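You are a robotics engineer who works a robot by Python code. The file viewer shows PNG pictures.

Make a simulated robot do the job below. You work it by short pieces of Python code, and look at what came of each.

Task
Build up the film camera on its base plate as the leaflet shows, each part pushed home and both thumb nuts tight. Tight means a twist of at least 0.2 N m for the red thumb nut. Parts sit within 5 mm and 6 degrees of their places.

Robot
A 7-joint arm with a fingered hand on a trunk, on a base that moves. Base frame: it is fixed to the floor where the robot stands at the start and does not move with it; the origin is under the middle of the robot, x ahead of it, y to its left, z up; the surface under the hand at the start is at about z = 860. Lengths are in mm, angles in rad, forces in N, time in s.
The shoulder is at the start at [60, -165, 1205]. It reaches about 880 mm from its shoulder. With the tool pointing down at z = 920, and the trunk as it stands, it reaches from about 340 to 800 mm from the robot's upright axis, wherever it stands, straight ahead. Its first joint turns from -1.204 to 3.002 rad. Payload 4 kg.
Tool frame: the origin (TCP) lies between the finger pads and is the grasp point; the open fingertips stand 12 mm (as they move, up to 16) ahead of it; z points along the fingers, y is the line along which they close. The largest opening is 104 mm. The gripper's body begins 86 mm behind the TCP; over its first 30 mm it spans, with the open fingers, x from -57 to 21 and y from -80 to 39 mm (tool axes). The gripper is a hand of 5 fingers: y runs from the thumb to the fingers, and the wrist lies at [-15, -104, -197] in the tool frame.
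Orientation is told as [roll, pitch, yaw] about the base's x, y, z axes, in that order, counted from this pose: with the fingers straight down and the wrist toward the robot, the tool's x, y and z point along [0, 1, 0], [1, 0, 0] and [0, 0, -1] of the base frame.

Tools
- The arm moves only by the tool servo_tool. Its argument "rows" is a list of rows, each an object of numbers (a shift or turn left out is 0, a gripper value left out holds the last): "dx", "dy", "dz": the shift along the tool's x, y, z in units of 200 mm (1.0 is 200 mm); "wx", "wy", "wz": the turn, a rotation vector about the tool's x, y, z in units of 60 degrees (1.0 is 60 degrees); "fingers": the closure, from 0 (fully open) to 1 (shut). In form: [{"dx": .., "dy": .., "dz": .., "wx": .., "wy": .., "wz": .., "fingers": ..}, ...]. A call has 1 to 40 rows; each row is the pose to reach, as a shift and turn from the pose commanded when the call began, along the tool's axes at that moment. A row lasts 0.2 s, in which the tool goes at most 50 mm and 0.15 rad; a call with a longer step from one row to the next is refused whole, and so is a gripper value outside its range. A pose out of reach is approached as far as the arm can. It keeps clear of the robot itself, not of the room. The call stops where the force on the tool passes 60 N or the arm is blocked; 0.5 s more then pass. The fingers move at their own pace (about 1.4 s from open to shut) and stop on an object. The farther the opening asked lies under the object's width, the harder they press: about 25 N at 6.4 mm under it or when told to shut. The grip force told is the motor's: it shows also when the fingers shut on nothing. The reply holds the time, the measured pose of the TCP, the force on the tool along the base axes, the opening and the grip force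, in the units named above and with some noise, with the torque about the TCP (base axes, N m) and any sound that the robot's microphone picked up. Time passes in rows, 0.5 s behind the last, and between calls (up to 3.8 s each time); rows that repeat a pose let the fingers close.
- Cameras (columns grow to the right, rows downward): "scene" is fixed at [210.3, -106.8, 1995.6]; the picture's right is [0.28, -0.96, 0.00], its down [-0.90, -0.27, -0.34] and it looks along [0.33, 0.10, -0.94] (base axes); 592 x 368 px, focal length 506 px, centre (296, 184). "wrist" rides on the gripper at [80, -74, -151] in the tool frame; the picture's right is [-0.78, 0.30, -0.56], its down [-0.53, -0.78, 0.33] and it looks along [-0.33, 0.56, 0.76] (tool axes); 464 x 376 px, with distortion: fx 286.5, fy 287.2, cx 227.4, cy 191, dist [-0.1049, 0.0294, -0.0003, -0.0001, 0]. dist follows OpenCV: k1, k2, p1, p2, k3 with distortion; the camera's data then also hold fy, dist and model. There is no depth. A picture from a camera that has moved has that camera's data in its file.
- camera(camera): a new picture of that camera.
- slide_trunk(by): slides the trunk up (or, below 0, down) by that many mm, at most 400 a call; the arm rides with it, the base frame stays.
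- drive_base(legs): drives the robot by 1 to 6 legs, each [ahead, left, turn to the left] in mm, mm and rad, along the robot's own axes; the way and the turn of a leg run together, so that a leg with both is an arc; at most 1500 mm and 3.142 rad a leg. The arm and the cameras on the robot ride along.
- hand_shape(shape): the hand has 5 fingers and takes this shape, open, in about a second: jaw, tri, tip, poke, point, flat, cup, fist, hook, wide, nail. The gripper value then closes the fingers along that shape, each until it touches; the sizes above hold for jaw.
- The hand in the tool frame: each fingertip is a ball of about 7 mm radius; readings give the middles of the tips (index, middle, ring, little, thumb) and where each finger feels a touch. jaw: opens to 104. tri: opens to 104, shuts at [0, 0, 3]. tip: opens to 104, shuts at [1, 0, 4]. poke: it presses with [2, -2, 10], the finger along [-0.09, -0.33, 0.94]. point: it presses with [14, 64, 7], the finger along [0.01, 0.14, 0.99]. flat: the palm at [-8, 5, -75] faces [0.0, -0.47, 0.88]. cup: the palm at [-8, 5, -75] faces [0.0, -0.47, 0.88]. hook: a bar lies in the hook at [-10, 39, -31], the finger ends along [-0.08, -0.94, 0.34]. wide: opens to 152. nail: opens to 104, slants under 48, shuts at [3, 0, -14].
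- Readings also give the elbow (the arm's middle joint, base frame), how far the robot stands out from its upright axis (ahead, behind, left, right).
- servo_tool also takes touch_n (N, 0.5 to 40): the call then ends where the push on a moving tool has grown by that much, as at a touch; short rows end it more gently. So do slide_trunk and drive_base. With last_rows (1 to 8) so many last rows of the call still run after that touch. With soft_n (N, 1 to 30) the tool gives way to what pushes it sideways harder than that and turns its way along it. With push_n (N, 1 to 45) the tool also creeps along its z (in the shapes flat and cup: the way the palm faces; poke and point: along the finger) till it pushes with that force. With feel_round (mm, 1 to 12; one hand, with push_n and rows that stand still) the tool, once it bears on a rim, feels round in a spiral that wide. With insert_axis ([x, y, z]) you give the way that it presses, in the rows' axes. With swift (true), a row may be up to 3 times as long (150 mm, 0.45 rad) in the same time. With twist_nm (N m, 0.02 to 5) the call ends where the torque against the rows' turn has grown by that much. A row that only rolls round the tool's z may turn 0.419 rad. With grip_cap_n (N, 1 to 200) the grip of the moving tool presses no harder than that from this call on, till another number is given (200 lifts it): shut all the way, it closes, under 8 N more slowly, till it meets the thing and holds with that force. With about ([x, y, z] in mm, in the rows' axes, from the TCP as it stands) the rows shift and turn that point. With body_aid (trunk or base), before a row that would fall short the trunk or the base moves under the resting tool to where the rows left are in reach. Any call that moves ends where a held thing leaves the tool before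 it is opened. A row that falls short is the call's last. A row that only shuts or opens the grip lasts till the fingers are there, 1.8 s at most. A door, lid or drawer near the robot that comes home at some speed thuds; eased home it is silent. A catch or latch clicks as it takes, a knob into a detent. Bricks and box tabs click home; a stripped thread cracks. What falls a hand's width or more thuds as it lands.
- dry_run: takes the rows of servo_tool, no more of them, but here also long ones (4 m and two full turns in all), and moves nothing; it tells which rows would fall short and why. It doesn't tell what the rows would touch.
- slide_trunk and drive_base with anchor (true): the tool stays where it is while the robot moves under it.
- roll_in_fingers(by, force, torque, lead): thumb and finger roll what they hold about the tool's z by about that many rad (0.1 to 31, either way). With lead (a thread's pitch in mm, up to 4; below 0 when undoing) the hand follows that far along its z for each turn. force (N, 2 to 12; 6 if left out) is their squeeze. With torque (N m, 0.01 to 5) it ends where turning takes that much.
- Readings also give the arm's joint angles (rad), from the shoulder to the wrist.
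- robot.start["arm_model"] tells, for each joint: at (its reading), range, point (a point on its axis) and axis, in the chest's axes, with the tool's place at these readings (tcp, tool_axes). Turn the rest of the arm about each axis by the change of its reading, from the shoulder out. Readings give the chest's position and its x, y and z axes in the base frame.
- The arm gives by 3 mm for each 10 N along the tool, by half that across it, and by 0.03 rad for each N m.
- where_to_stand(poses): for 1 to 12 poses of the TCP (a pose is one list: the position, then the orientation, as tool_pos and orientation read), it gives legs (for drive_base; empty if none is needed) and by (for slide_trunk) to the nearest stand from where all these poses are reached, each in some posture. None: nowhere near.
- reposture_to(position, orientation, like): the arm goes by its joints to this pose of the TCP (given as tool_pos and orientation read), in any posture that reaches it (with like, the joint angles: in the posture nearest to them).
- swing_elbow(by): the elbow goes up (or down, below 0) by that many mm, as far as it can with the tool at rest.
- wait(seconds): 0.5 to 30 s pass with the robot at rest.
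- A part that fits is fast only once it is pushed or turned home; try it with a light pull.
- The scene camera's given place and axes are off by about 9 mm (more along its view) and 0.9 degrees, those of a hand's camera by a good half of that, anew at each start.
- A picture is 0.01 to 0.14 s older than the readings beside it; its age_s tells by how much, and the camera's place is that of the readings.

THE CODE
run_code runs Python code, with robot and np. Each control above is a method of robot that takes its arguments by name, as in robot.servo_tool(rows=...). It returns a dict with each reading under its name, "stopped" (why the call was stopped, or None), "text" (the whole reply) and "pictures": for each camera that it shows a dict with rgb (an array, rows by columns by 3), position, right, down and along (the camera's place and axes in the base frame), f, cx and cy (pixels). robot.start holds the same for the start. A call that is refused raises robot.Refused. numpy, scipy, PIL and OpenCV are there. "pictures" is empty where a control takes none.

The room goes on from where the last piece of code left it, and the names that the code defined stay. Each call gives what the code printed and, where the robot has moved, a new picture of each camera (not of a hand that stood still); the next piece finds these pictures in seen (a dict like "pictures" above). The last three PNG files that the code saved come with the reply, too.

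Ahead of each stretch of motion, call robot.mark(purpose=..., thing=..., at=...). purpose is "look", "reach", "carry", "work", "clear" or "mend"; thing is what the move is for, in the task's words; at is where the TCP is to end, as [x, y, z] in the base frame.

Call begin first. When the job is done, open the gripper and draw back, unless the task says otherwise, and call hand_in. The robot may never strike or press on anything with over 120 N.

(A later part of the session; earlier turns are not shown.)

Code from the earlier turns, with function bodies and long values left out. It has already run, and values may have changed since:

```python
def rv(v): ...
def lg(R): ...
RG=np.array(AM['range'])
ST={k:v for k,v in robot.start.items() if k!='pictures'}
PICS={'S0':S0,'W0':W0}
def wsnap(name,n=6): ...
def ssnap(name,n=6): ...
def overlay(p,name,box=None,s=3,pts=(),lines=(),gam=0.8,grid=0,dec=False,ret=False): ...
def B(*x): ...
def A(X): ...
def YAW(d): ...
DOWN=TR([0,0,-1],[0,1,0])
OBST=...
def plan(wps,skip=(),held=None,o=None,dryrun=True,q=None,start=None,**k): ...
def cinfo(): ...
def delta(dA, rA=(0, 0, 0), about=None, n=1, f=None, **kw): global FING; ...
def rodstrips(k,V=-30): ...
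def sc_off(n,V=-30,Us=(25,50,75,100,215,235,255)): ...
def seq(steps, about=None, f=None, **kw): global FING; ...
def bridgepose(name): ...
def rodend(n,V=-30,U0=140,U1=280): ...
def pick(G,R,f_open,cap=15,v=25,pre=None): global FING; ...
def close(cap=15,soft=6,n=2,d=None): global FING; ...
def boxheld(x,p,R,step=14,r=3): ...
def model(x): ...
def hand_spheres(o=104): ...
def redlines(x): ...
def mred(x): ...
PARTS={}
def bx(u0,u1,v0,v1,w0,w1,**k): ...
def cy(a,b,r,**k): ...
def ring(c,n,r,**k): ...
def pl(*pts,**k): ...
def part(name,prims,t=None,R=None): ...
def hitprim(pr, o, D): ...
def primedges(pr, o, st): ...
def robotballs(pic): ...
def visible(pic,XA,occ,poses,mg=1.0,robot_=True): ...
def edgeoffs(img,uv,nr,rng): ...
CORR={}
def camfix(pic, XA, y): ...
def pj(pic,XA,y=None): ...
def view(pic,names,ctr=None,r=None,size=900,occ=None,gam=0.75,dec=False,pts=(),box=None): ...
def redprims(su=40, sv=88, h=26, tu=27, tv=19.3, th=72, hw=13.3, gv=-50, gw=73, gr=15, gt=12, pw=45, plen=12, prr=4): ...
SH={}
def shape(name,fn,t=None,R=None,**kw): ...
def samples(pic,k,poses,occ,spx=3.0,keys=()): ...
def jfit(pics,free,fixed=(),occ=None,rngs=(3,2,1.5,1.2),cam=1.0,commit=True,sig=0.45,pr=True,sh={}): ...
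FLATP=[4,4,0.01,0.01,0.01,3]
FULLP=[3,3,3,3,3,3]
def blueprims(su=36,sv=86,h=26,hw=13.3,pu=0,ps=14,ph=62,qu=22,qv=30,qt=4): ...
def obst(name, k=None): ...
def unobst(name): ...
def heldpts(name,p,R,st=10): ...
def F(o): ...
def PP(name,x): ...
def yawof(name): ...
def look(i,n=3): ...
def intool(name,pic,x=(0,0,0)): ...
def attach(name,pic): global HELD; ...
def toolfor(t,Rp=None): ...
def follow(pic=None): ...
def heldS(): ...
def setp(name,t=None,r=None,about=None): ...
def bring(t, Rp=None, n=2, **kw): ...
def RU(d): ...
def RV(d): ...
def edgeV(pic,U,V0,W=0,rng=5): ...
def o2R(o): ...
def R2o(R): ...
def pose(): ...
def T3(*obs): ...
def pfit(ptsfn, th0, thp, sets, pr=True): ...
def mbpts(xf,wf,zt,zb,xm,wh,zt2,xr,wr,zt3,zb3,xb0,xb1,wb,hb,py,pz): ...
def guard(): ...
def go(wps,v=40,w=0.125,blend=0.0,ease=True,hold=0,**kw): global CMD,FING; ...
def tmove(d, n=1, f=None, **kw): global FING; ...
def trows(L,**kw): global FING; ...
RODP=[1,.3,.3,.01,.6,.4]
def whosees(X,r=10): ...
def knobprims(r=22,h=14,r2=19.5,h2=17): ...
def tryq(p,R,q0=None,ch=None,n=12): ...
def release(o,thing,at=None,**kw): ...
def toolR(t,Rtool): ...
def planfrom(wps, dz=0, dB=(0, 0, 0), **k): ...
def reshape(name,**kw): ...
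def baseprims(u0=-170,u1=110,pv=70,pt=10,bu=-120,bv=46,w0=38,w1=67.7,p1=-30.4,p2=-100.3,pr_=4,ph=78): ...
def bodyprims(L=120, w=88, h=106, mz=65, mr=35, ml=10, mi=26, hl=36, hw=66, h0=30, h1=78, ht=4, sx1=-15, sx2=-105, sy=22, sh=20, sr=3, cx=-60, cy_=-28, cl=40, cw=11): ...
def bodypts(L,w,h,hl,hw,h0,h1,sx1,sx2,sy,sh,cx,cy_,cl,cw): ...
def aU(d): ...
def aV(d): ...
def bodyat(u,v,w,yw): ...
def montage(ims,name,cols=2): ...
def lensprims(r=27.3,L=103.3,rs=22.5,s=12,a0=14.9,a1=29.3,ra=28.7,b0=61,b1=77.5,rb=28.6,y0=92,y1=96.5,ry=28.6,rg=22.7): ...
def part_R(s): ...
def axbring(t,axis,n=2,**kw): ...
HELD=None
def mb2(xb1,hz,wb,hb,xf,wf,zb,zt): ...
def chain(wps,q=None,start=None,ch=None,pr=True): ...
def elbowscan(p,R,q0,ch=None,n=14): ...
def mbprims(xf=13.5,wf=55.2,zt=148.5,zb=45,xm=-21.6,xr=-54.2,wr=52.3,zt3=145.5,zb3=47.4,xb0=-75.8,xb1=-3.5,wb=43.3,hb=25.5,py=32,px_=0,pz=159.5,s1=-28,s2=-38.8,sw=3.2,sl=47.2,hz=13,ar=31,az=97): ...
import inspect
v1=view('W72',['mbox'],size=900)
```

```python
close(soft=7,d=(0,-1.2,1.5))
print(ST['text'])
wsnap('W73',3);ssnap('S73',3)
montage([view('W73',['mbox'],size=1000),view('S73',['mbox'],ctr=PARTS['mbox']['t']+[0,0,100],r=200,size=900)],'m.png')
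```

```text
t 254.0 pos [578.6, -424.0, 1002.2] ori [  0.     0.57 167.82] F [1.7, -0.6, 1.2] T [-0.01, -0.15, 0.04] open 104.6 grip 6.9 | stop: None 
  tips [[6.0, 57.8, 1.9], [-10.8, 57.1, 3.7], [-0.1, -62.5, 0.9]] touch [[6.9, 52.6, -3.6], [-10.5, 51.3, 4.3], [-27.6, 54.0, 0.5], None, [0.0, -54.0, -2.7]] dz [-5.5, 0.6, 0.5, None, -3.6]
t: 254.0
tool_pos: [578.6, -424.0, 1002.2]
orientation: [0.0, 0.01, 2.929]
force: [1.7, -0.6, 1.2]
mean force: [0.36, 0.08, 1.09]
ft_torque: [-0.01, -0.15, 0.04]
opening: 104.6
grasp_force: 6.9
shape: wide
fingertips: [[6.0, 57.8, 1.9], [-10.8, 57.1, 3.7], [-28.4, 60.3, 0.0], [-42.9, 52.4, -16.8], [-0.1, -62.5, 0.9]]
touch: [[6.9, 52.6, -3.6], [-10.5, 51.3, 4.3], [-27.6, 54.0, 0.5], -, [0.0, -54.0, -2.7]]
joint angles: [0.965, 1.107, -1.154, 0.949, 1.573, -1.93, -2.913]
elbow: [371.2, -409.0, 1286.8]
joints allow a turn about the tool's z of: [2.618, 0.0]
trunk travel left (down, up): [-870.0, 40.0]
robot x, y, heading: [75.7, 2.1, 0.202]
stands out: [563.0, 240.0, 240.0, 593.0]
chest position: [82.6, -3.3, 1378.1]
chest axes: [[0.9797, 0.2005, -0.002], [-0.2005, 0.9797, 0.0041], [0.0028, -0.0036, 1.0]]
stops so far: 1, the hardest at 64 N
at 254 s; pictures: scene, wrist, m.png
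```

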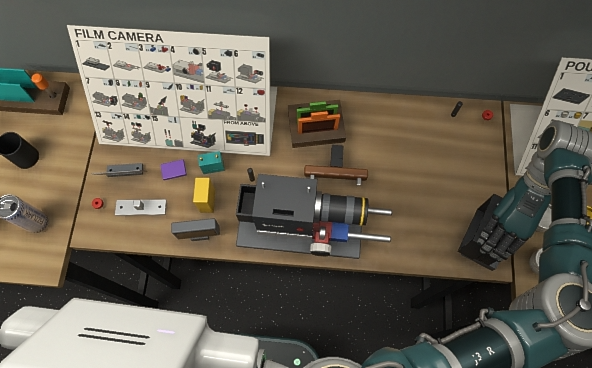

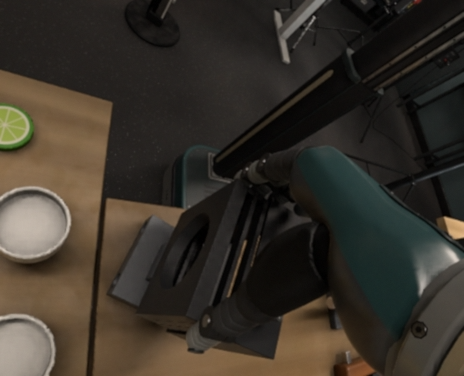

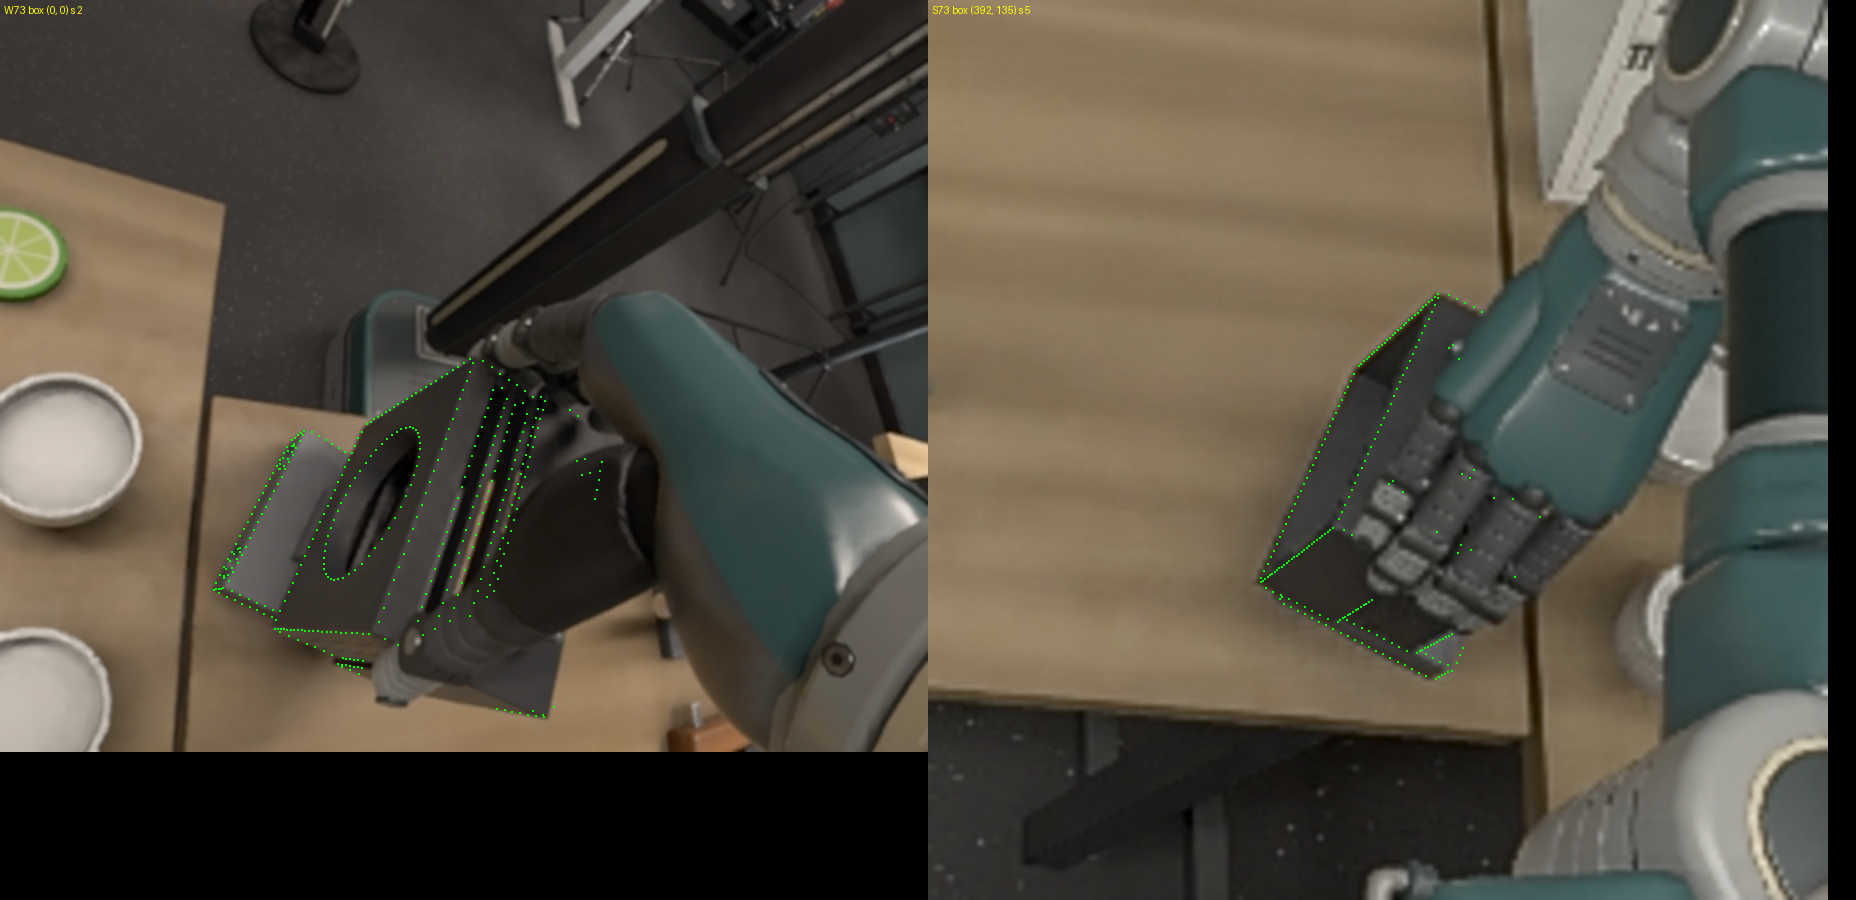

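```python
print(FLATP,FULLP,RODP)
jfit(['W73','S73'],{'mbox':FLATP})
attach('mbox','W73');unobst('mbox')
for k in ['base','rodN','rodF','red','blue','knob','body','lens','mbox']: print(k,np.round(PARTS[k]['t'],1),np.round(np.degrees(lg(PARTS[k]['R'])),1))
print(SH['mbox'][1]);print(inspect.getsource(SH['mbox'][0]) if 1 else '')
print(PARTS['rodN']['prims'])
print(list(OBST))
```

```text
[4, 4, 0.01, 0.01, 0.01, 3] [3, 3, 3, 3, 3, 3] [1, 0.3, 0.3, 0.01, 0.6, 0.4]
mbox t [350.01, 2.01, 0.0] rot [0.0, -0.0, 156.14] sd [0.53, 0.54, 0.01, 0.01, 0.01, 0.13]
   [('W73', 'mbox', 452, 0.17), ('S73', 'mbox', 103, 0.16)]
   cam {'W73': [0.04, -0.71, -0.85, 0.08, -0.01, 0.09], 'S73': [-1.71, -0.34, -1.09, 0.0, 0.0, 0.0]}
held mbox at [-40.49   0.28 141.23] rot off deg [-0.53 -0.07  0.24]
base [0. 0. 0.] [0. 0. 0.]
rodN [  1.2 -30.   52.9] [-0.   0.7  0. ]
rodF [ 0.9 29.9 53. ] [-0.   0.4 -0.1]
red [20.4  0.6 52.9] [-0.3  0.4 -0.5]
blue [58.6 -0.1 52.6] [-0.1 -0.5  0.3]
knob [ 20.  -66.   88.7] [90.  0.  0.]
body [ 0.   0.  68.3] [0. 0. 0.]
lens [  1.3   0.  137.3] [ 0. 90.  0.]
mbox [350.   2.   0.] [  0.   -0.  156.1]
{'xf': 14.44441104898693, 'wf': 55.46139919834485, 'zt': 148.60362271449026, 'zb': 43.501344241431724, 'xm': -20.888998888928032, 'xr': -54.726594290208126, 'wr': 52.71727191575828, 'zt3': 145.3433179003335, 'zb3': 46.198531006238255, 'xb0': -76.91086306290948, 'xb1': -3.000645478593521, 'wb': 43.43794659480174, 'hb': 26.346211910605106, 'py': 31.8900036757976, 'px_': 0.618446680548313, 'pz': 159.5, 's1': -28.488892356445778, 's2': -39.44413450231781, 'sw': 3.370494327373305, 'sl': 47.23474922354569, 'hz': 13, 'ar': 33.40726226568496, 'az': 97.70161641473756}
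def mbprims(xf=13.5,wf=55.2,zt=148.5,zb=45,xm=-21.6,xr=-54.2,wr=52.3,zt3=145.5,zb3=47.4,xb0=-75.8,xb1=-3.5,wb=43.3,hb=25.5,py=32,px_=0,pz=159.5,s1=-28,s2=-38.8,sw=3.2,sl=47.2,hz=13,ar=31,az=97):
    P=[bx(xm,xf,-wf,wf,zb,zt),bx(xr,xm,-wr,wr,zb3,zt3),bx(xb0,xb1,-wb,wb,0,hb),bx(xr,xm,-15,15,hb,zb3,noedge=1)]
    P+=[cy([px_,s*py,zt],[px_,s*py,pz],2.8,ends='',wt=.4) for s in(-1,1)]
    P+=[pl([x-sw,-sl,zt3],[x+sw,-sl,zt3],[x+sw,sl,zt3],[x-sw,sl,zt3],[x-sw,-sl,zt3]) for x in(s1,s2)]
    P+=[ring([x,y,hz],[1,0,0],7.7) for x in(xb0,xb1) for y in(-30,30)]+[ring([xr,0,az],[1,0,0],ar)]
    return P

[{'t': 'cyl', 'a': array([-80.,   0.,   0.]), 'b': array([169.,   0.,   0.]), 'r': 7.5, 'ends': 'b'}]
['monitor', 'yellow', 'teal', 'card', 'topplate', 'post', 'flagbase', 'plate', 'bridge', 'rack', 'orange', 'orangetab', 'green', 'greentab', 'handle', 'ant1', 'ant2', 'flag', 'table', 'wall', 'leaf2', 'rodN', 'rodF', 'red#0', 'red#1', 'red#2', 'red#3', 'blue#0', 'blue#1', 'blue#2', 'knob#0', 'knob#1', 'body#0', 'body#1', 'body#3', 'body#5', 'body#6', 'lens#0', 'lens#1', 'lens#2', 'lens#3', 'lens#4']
at 254 s; pictures: none, as the robot has not moved
```

```python
p,R=pose()
pe,Re=toolfor([76.9+170+10,0,39.5])
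print(A(pe),np.degrees(lg(Re@DOWN.T)))
up_=np.array([0,0,1.])
w1=[(p+up_*25,R,1.0,12)]
w2=[(B(365,-15,182),YAW(95)@DOWN,1.0),(B(270,-3,182),YAW(10)@DOWN,1.0),(pe,Re,1.0,22)]
ps,qs=plan(w1+w2,held=heldS(),o=105,blend=2)
print(np.round(np.array(qs)[::3],2))
```

```text
[216.58   0.86 180.78] [-0.03  0.53  0.24]
rows 27 err 0.0 q [0.62, 1.61, -1.12, 2.15, 0.75, -0.68, 0.97] margin [1.72, 0.86, 1.36, 0.37, 0.55, 0.05, 0.08] elbowA [ 381.59 -350.22  515.98]
clear: [('table', 2, 'row0', 's223'), ('rodN', 9, 'row26', 's351'), ('rodF', 9, 'row26', 's353'), ('plate', 76, 'row26', 's239'), ('leaf2', 78, 'row0', 's26')]
every row is in reach

[[ 0.98  1.1  -1.18  0.94  1.58 -1.93 -2.92]
 [ 1.03  1.14 -1.2   0.96  1.67 -1.95 -2.8 ]
 [ 1.01  1.19 -1.18  0.95  1.87 -1.86 -2.49]
 [ 0.94  1.29 -1.14  1.04  2.05 -1.69 -2.17]
 [ 0.84  1.41 -1.12  1.21  2.22 -1.41 -1.86]
 [ 0.75  1.54 -1.15  1.44  2.31 -1.05 -1.54]
 [ 0.71  1.65 -1.18  1.68  2.24 -0.68 -1.13]
 [ 0.6   1.71 -1.12  1.89  1.71 -0.4  -0.29]
 [ 0.61  1.66 -1.12  2.09  0.88 -0.55  0.78]]
at 254 s; pictures: scene, wrist
```

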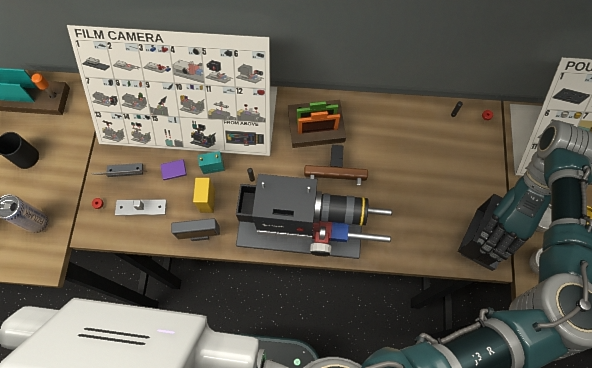

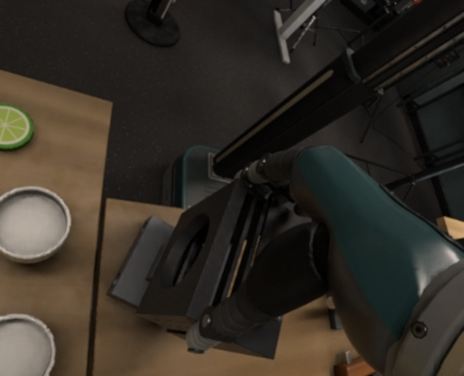

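```python
robot.mark(purpose='carry',thing='matte box',at=pe.round().tolist())
trows([(0,0,0,1),(0,0,0,1),(0,0,-4,1),(0,0,-11,1),(0,0,-18,1)],grip_cap_n=25);cinfo()
print(ST['joint angles'])
wsnap('W74',3);follow('W74');t0=PARTS['mbox']['t'].copy()
jfit(['W74'],{'mbox':FULLP},cam=0.01);print(PARTS['mbox']['t']-t0);print(intool('mbox','W74')[0],HELD[1])
montage([view('W74',['mbox'],size=1000)],'m.png')
```

```text
t 255.5 pos [578.4, -422.8, 1026.1] ori [ -0.17   0.8  167.59] F [-1.4, 1.3, 13.0] T [0.02, -0.28, -0.01] open 31.7 grip 25.2 | stop: None 
  tips [[6.0, 30.8, 6.5], [-11.5, 30.8, 3.4], [-0.5, -12.8, 1.8]] touch [[5.8, 25.7, 7.3], [-10.9, 26.1, 5.0], None, None, [-3.1, -13.2, 10.2]] dz [0.8, 1.6, None, None, 8.4]
[0.988, 1.133, -1.136, 0.988, 1.58, -1.969, -2.892]
mbox t [347.96, 1.77, 22.19] rot [0.6, -0.5, 156.02] sd [0.19, 0.23, 0.44, 0.11, 0.1, 0.13]
   [('W74', 'mbox', 247, 0.24)]
   cam {'W74': [-0.0, -0.0, 0.0, -0.0, 0.0, 0.0]}
[-1.   -0.2   0.32]
[-41.33   0.86 140.91] [-40.49   0.28 141.23]
at 255 s; pictures: scene, wrist, m.png
```

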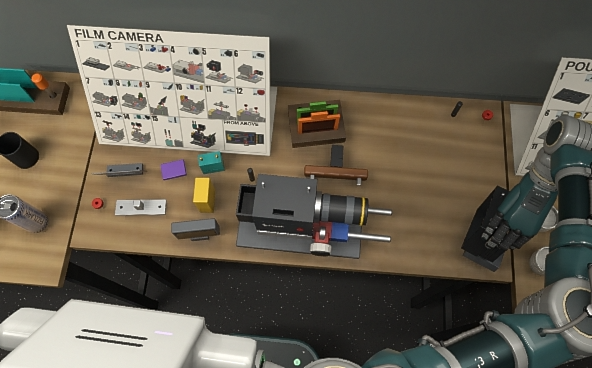

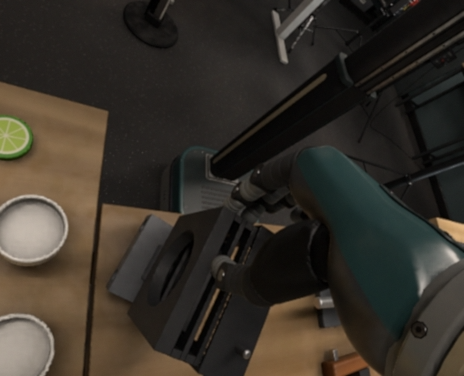

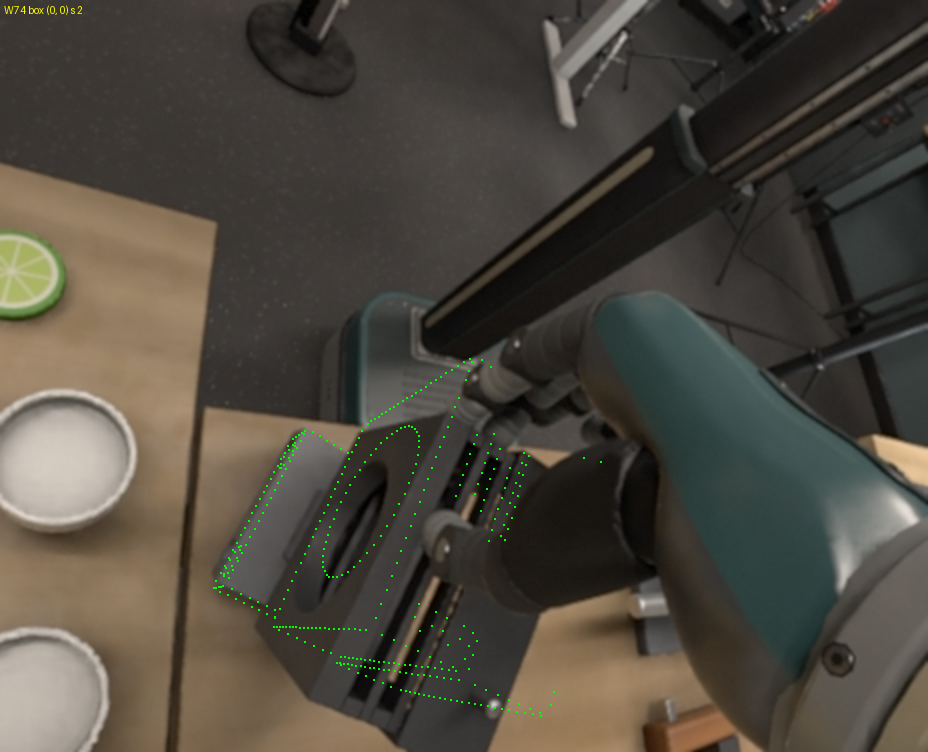

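```python
print(ST['text'])
ssnap('S74',4);wsnap('W74',4)
t0=np.array([350.01,2.01,0]);R0m=YAW(156.14)
ims=[]
for a in (8,12):
    piv=np.array([0,-43.4,0]);Rx=rv(np.radians([a,0,0]));PARTS['mbox']['R']=R0m@Rx;PARTS['mbox']['t']=t0+R0m@(piv-Rx@piv)
    ims+=[view('W74',['mbox'],size=900,box=(60,150,360,376),gam=.6),view('S74',['mbox'],ctr=t0+[0,0,100],r=160,size=700,gam=.6)]
montage(ims,'m.png')
```

```text
t: 255.5
tool_pos: [578.4, -422.8, 1026.1]
orientation: [-0.003, 0.014, 2.925]
force: [-1.4, 1.3, 13.0]
ft_torque: [0.02, -0.28, -0.01]
opening: 31.7
grasp_force: 25.2
shape: wide
fingertips: [[6.0, 30.8, 6.5], [-11.5, 30.8, 3.4], [-26.9, 53.1, 2.4], [-43.0, 46.7, -13.7], [-0.5, -12.8, 1.8]]
touch: [[5.8, 25.7, 7.3], [-10.9, 26.1, 5.0], -, -, [-3.1, -13.2, 10.2]]
joint angles: [0.988, 1.133, -1.136, 0.988, 1.58, -1.969, -2.892]
elbow: [364.2, -415.0, 1297.4]
joints allow a turn about the tool's z of: [2.618, 0.0]
trunk travel left (down, up): [-870.0, 40.0]
robot x, y, heading: [75.7, 2.1, 0.202]
stands out: [561.0, 240.0, 240.0, 593.0]
chest position: [81.1, -0.9, 1378.3]
chest axes: [[0.9797, 0.2004, -0.0012], [-0.2004, 0.9797, 0.0031], [0.0019, -0.0028, 1.0]]
stops so far: 1, the hardest at 64 N
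at 255 s; pictures: m.png
```

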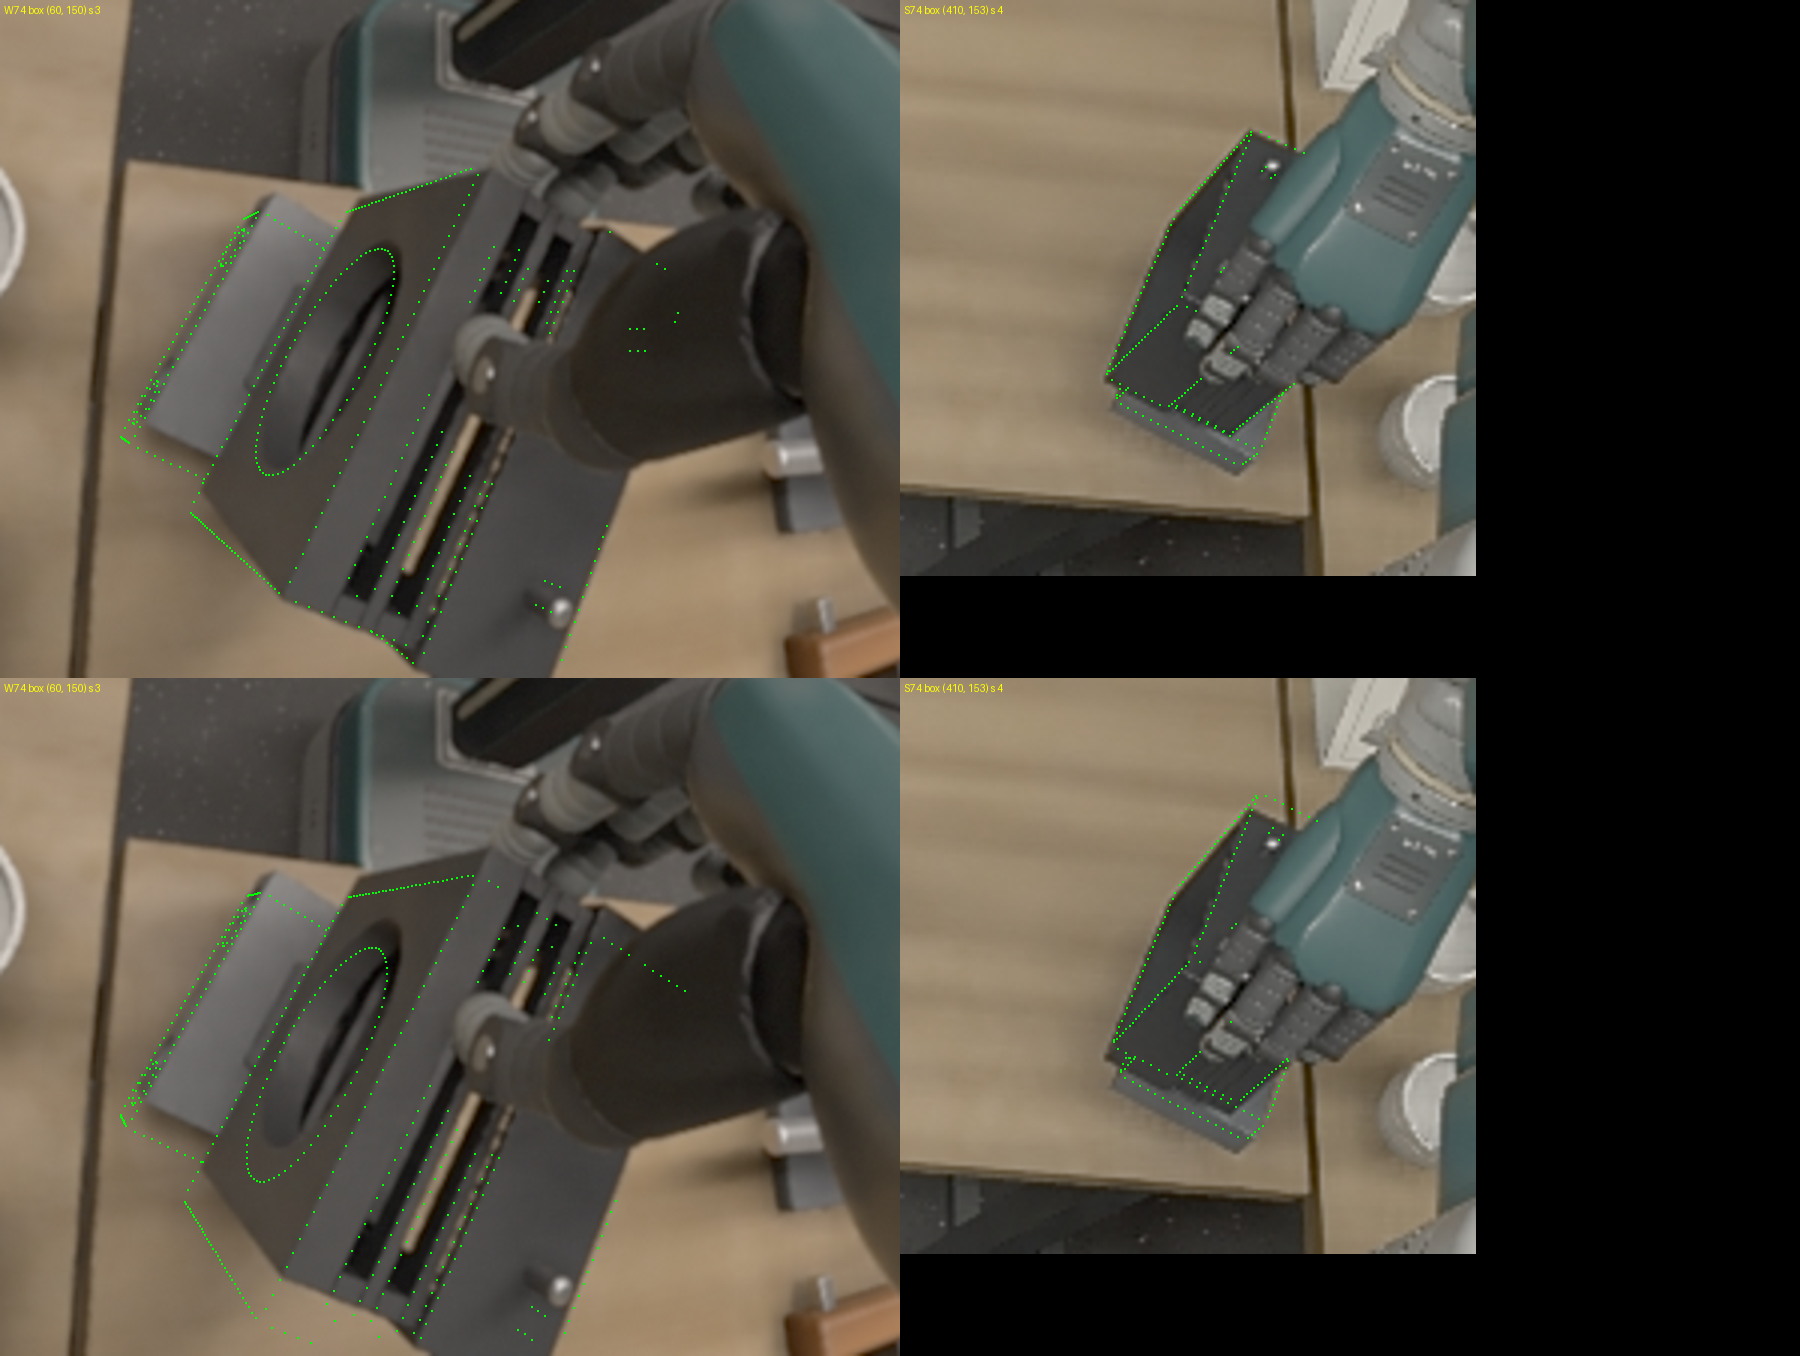

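```python
a=10;piv=np.array([0,-43.4,0]);Rx=rv(np.radians([a,0,0]));PARTS['mbox']['R']=R0m@Rx;PARTS['mbox']['t']=t0+R0m@(piv-Rx@piv+[2,7,0])
CORR.pop('W74',None)
jfit(['W74','S74'],{'mbox':[6,6,6,4,4,4]},rngs=(6,4,3,2,1.5,1.2))
P=PARTS['mbox'];print('rot rel',np.degrees(lg(R0m.T@P['R'])))
for c in [(-76.9,-43.4,0),(-3,-43.4,0),(-76.9,43.4,0),(-3,43.4,0)]: print(c,np.round(PP('mbox',c),1))
c_,Rt=intool('mbox','W74')
for x in ST['fingertips']+[t for t in ST['touch'] if t is not None]: print(x,np.round((np.array(x)-c_)@Rt,1))
montage([view('W74',['mbox'],size=900,box=(60,150,360,376),gam=.6),view('S74',['mbox'],ctr=t0+[0,0,100],r=160,size=700,gam=.6)],'m.png')
```

```text
mbox t [347.04, -4.63, 8.51] rot [3.38, 16.54, 155.41] sd [0.68, 0.66, 0.84, 0.14, 0.13, 0.13]
   [('W74', 'mbox', 375, 0.16), ('S74', 'mbox', 118, 0.14)]
   cam {'W74': [-0.68, -0.43, -0.21, -0.12, 0.12, 0.15], 'S74': [-1.31, -0.53, -0.84, 0.0, -0.0, -0.0]}
rot rel [12.14  0.08  0.05]
(-76.9, -43.4, 0) [434.5   3.1  -0.5]
(-3, -43.4, 0) [366.9  33.   -0.6]
(-76.9, 43.4, 0) [400.3 -74.5  17.7]
(-3, 43.4, 0) [332.6 -44.7  17.6]
[6.0, 30.8, 6.5] [-46.5  54.5 138.9]
[-11.5, 30.8, 3.4] [-29.   55.2 142. ]
[-26.9, 53.1, 2.4] [-13.6  77.2 138. ]
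[-43.0, 46.7, -13.7] [  2.4  74.6 155.2]
[-0.5, -12.8, 1.8] [-40.   13.1 153.4]
[5.8, 25.7, 7.3] [-46.3  49.4 139.3]
[-10.9, 26.1, 5.0] [-29.6  50.3 141.5]
[-3.1, -13.2, 10.2] [-37.4  10.8 145.3]
at 255 s; pictures: m.png
```

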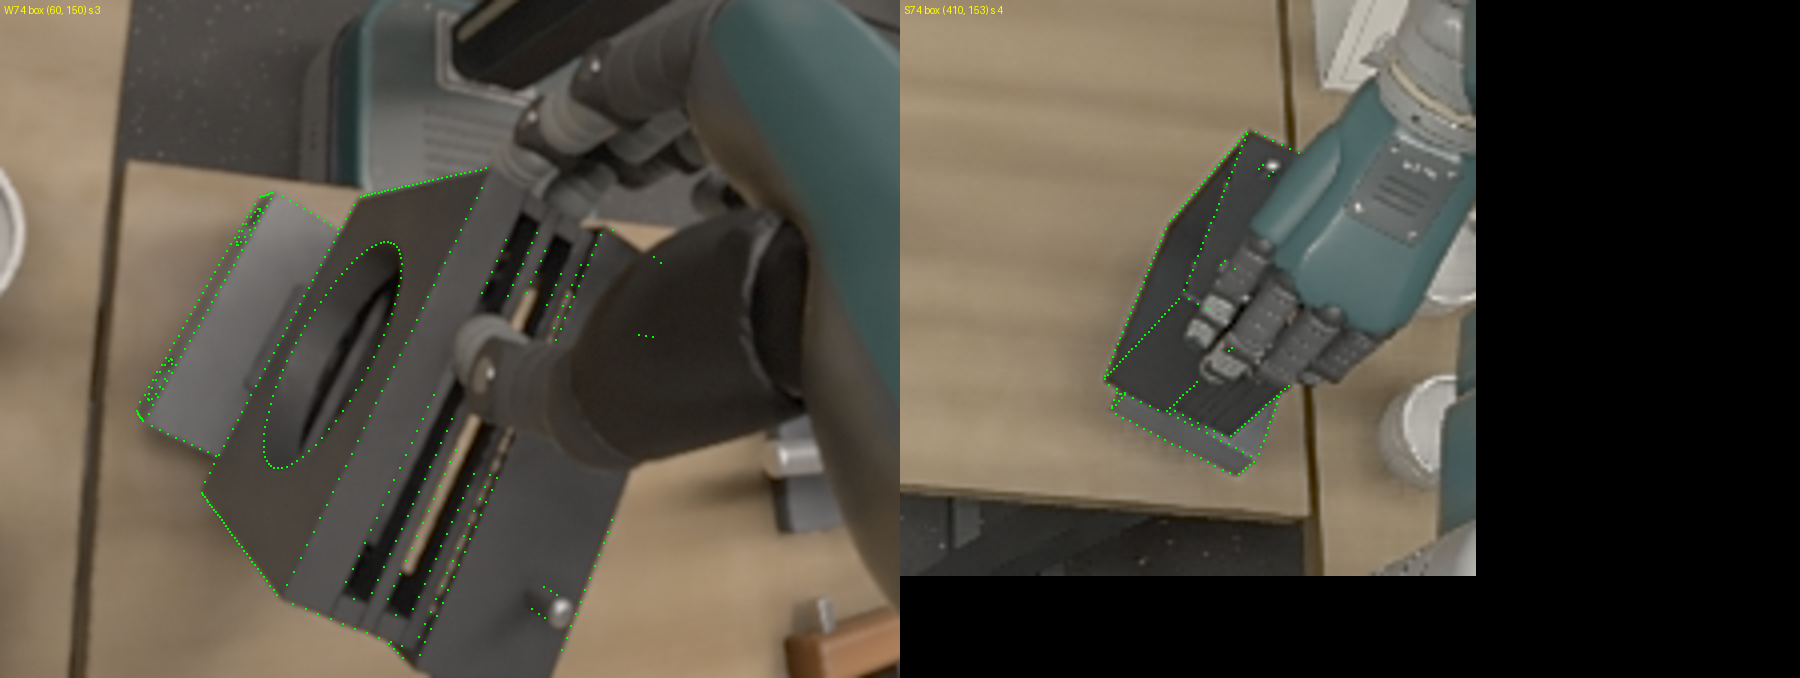

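```python
print(RG.round(2).tolist())
p,R=pose()
chain([(p+R@[0,25,0],R)]);chain([(p+R@[0,25,0],R),(p+R@[0,25,-25],YAW(-15)@R)])
print(SH['lens'][1]);print([(pr['t'],np.round(pr.get('a',0),1),np.round(pr.get('b',0),1),round(pr.get('r',0),1)) for pr in PARTS['lens']['prims'] if pr['t']=='cyl'])
print(whosees([337,8,140],20))
ims=[overlay(n,'',box=(0,0,464,376),s=2,gam=.55,ret=True) for n in ['W66','W67','W68','W69'] if n in PICS]
montage(ims,'m.png')
```

```text
[[-1.15, 2.97], [-0.4, 2.57], [-2.57, 2.57], [0.03, 2.51], [-2.86, 2.86], [-2.01, 2.01], [-3.0, 3.0]]
  rows 3 err 0.0 q [0.97, 1.21, -1.19, 1.12, 1.66, -1.92, -2.83] margin [1.98, 1.35, 1.38, 0.97, 1.2, 0.05, 0.12] maxstep 0.07
  rows 5 err 0.0 q [0.99, 1.26, -1.16, 1.11, 1.79, -1.91, -2.62] margin [1.98, 1.31, 1.4, 0.99, 1.07, 0.05, 0.13] maxstep 0.09
{'r': 27.262640610049264, 'L': 103.93321533421849, 'rs': 22.5, 's': 12, 'a0': 13.762845086591764, 'a1': 28.34845010346793, 'ra': 28.517360951516416, 'b0': 60.115527000483404, 'b1': 76.65802832822486, 'rb': 28.422990681592577, 'y0': 91.77238314954866, 'y1': 96.61483757906942, 'ry': 28.431815603108156, 'rg': 22.702269741767278}
[('cyl', array([0., 0., 0.]), array([ 0.,  0., 12.]), 22.5), ('cyl', array([ 0.,  0., 12.]), array([  0. ,   0. , 103.2]), 27.3), ('cyl', array([ 0. ,  0. , 13.8]), array([ 0. ,  0. , 28.3]), 28.5), ('cyl', array([ 0. ,  0. , 60.1]), array([ 0. ,  0. , 76.7]), 28.4), ('cyl', array([ 0. ,  0. , 91.8]), array([ 0. ,  0. , 96.6]), 28.4)]
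[('W33', 239), ('W70', 246), ('W0', 442), ('W1', 457)]
at 255 s; pictures: m.png
```

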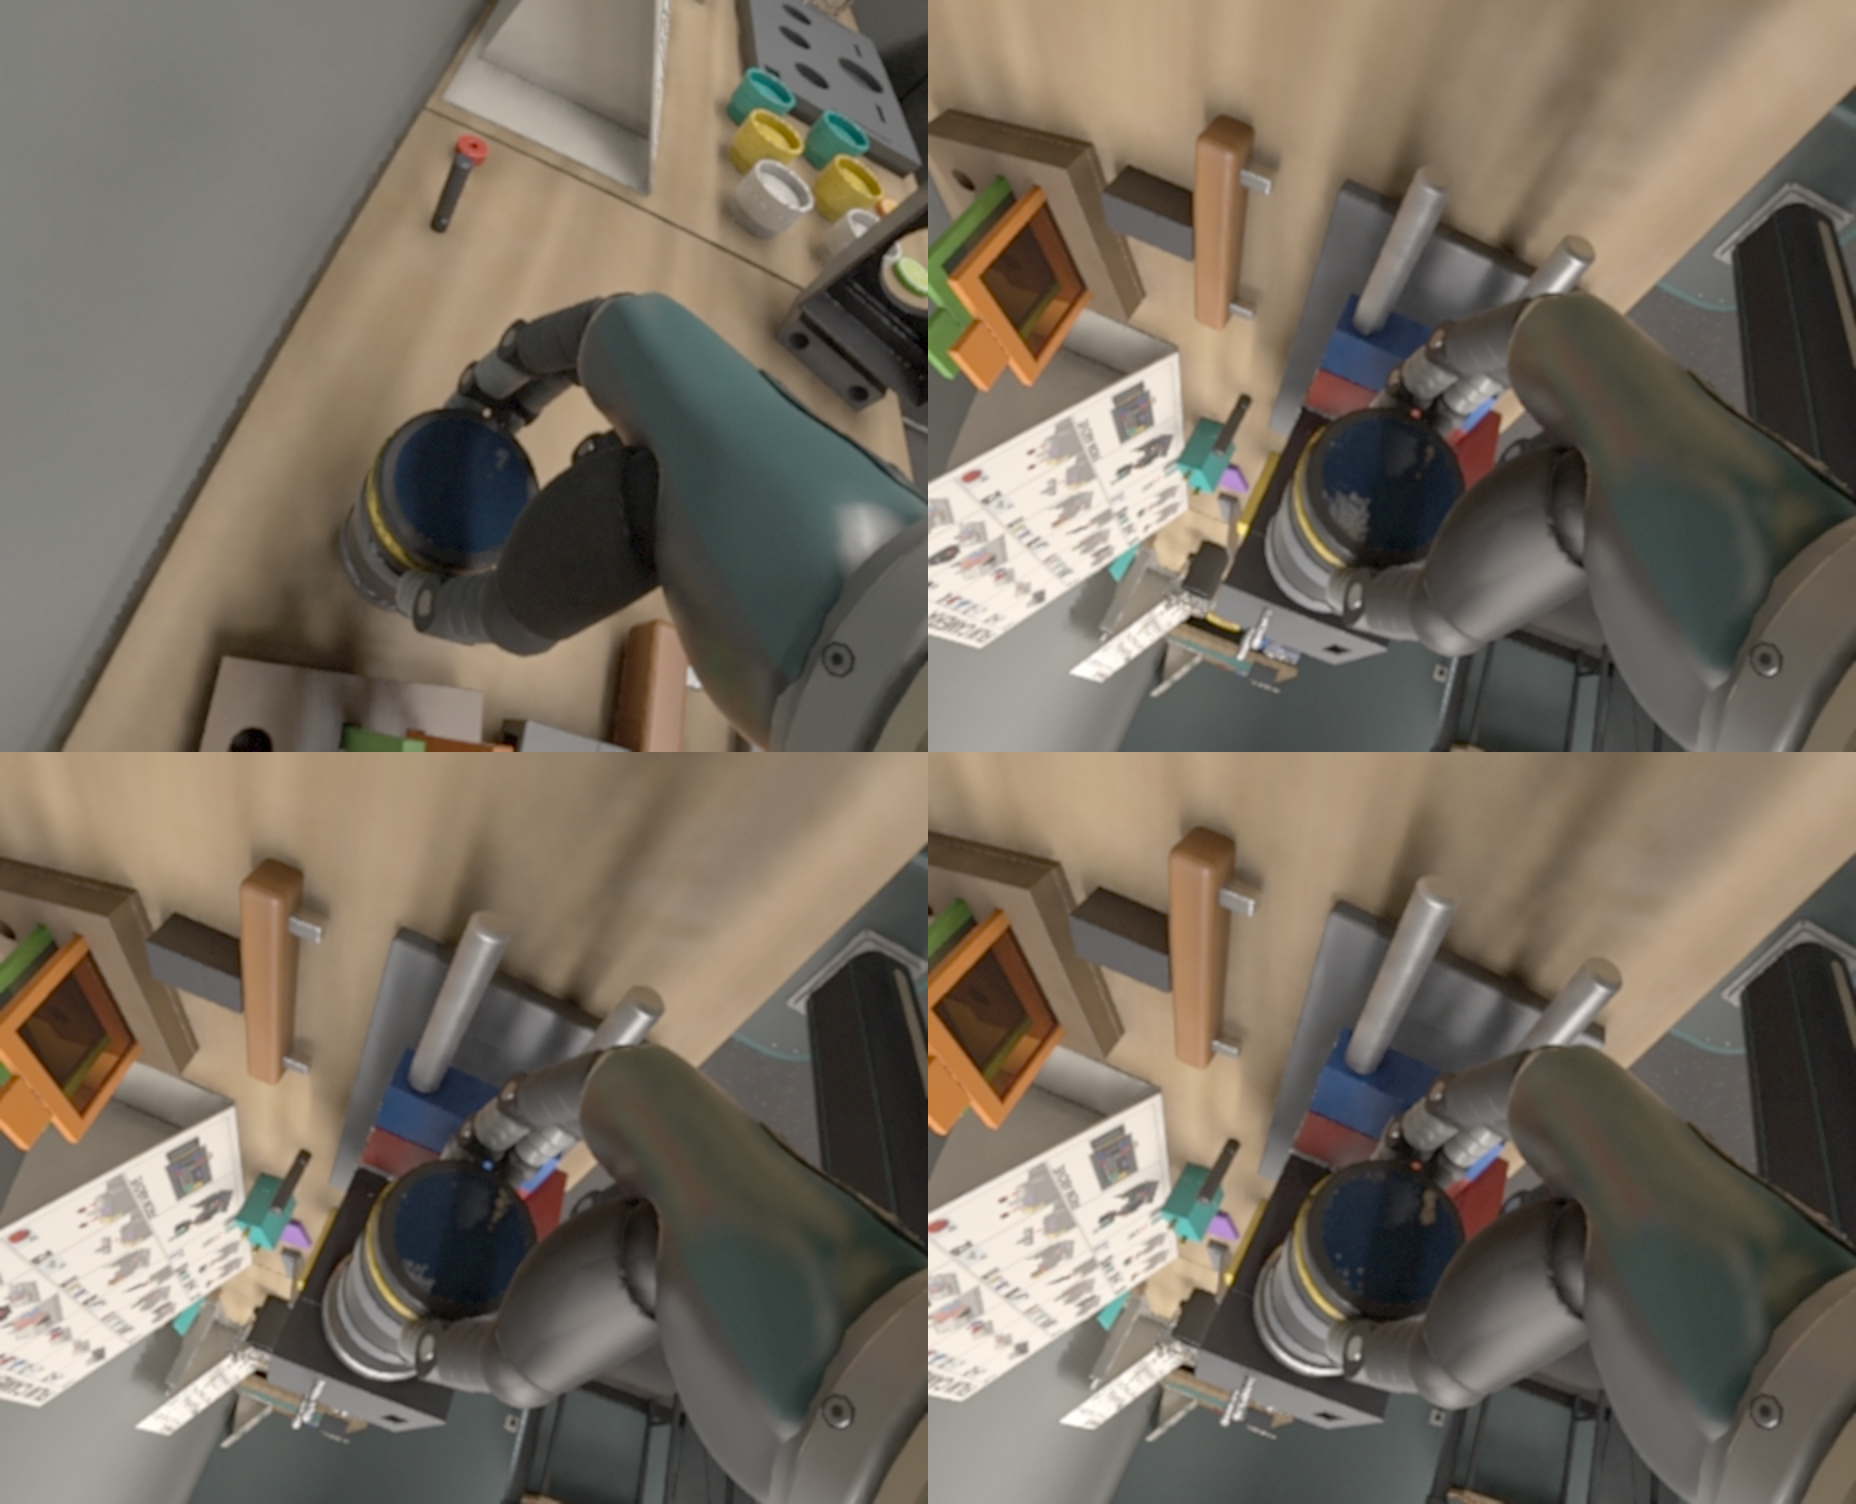

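```python
p,R=pose()
robot.mark(purpose='mend',thing='matte box',at=(p+R@[0,25,0]).round().tolist())
L=[(2,-1,12),(5,-2,20),(9,-3,28),(13,-4,36),(17,-5,44),(20,-5,52),(22,-5,60),(24,-5,68),(25,-5,76),(25,-6,84),(25,-7,92)]
trows([(0,y,z,1-o/152) for y,z,o in L],grip_cap_n=7);cinfo()
pics=look(75)
setp('mbox',[346.5,-5.5,0],[0,0,156.1])
montage([view('W75',['mbox'],size=900,box=(60,150,360,376),gam=.6),view('S75',['mbox'],ctr=t0+[0,0,100],r=160,size=700,gam=.6)],'m.png')
```

```text
t 258.9 pos [552.5, -417.1, 1026.6] ori [ -0.17   0.29 167.65] F [-0.5, -0.4, 0.1] T [0.01, 0.0, -0.01] open 92.6 grip 0.1 | stop: None 
  tips [[6.0, 52.4, 4.4], [-10.7, 53.2, 4.4], [0.1, -53.6, 2.3]] touch [None, None, None, None, None] dz [None, None, None, None, None]
at 259 s; pictures: scene, wrist, m.png
```

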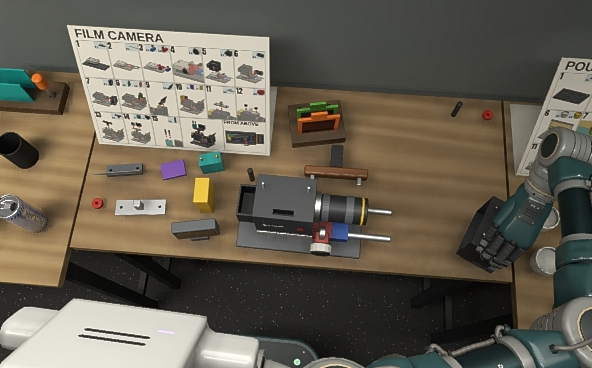

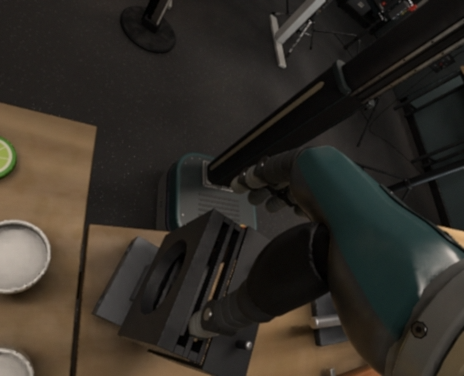

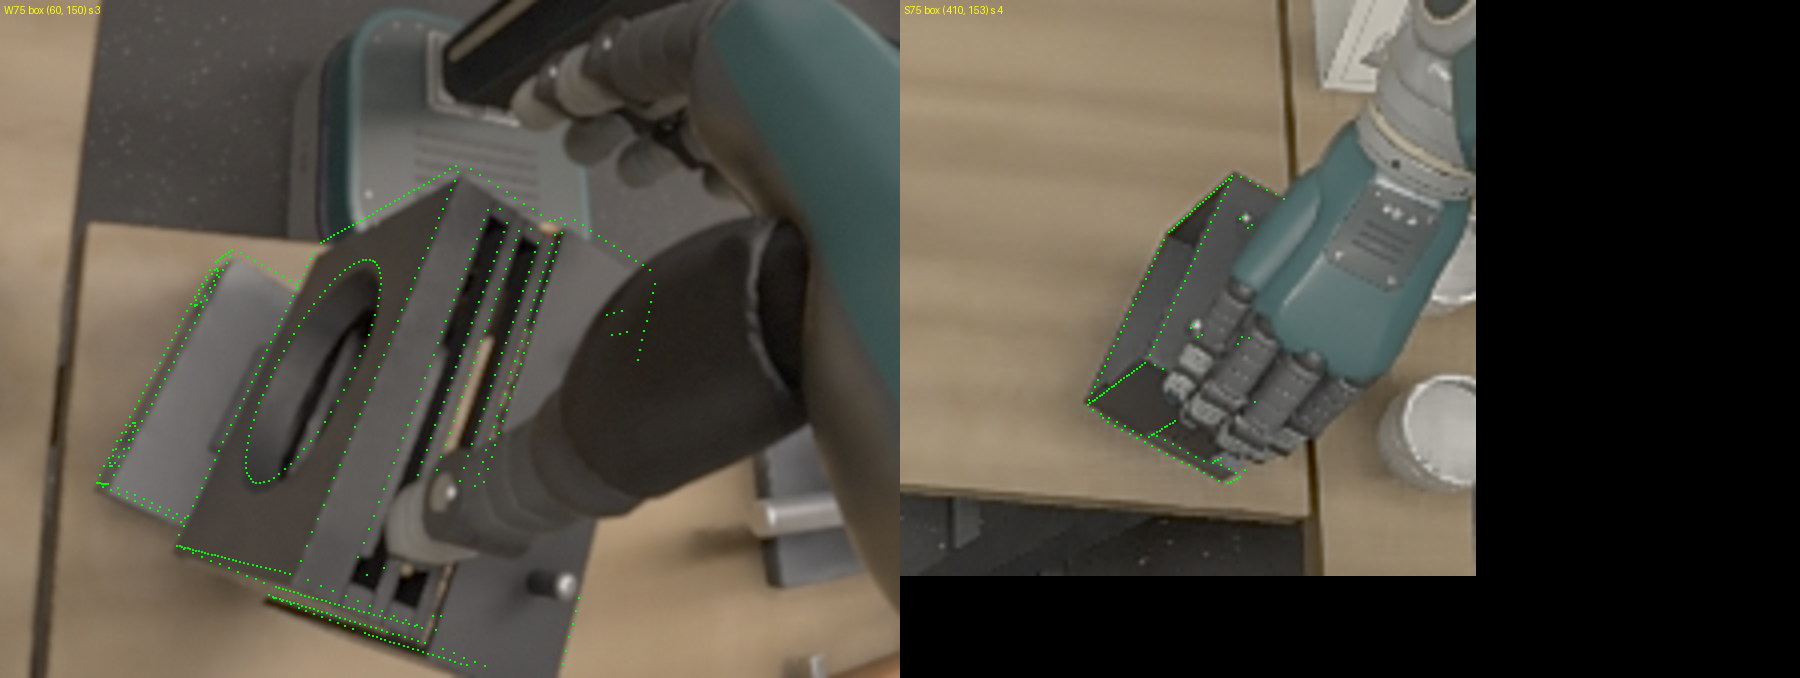

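```python
jfit(['W75','S75'],{'mbox':FLATP},rngs=(5,3,2,1.5,1.2))
yb=yawof('mbox');print(yb);obst('mbox')
p,R=pose()
Rg=YAW(yb-90)@DOWN
pg=B(PP('mbox',(-20.2,0,139.3)))+Rg@[1,0,0]
ph=pg+[0,0,38]
wp=[(p+R@[0,0,-14],YAW(-12)@R,None),(ph,Rg,1-104/152)]
ps,qs=plan(wp,o=100,blend=2)
ps2,qs2=plan([(pg,Rg)],o=86,q=qs[-1],start=(ph,Rg),skip=('mbox',))
# carry
Rf=YAW(-90)@DOWN;pf=B(256.9-20.2,0,139.3+39.5)
ps3,qs3=plan([(pg+[0,0,40],YAW(50)@DOWN),(B(300,0,180),YAW(-80)@DOWN),(pf,Rf)],o=70,q=qs2[-1],start=(pg,Rg),skip=[k for k in OBST if k.startswith('mbox')])
ps4,qs4=plan([(B(152.9-20.2,0,179.3),Rf)],o=70,q=qs3[-1],start=(pf,Rf),skip=[k for k in OBST if k.startswith('mbox')])
print(np.round(np.array(qs3)[::3],2))
```

```text
mbox t [347.31, -2.62, -0.0] rot [0.0, -0.0, 155.31] sd [0.53, 0.54, 0.01, 0.01, 0.01, 0.14]
   [('W75', 'mbox', 482, 0.17), ('S75', 'mbox', 97, 0.21)]
   cam {'W75': [-0.23, 0.12, -1.03, 0.14, 0.02, 0.1], 'S75': [-1.55, -0.75, -1.31, 0.0, -0.0, -0.0]}
155.3085958694171
rows 15 err 0.0 q [0.72, 1.51, -1.1, 1.29, 2.33, -1.16, -1.65] margin [1.87, 1.06, 1.43, 1.02, 0.53, 0.06, 0.2] elbowA [ 377.8  -327.59  490.33]
clear: [('mbox#1', 11, 'row0', 's18'), ('mbox#5', 14, 'row7', 's5'), ('mbox#0', 17, 'row0', 's10'), ('mbox#4', 28, 'row14', 's10'), ('leaf2', 105, 'row4', 's26')]
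every row is in reach

rows 3 err 0.0 q [0.67, 1.45, -1.11, 1.23, 2.35, -1.11, -1.72] margin [1.82, 1.07, 1.45, 1.2, 0.51, 0.86, 1.28] elbowA [ 374.98 -317.18  473.41]
clear: [('mbox#0', 7, 'row1', 's0'), ('mbox#1', 7, 'row2', 's18'), ('mbox#4', 18, 'row1', 's10'), ('mbox#5', 26, 'row1', 's0'), ('mbox#3', 84, 'row2', 's18')]
rows 24 err 0.0 q [0.69, 1.16, -0.96, 2.02, 0.7, -1.95, 2.27] margin [1.42, 0.77, 1.42, 0.45, 0.46, 0.05, 0.73] elbowA [ 343.46 -254.77  402.97]
clear: [('lens#1', 80, 'row23', 's19'), ('lens#4', 86, 'row23', 's19'), ('lens#3', 105, 'row23', 's19'), ('rodN', 113, 'row23', 's18'), ('rodF', 113, 'row23', 's18')]
rows 5 err 28.4 q [1.16, 0.96, -1.53, 2.06, 0.93, -1.99, 2.66] margin [1.81, 1.36, 1.04, 0.45, 1.93, 0.02, 0.35] elbowA [ 305.7  -166.79  429.43]
clear: [('lens#4', 3, 'row3', 's18'), ('lens#1', 4, 'row3', 's18'), ('lens#3', 9, 'row4', 's18'), ('lens#2', 52, 'row4', 's19'), ('blue#2', 67, 'row4', 's18')]
[[ 0.66  1.48 -1.11  1.26  2.36 -1.08 -1.68]
 [ 0.63  1.64 -1.12  1.49  2.4  -0.79 -1.34]
 [ 0.56  1.73 -1.12  1.69  2.21 -0.46 -0.84]
 [ 0.27  1.79 -0.92  1.86  1.32 -0.28  0.39]
 [ 0.47  1.74 -1.04  1.99  0.73 -0.6   1.22]
 [ 0.52  1.63 -1.01  2.06  0.64 -0.99  1.58]
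 [ 0.56  1.49 -0.97  2.05  0.66 -1.38  1.84]
 [ 0.63  1.3  -0.94  2.01  0.69 -1.75  2.1 ]]
at 259 s; pictures: scene, wrist
```

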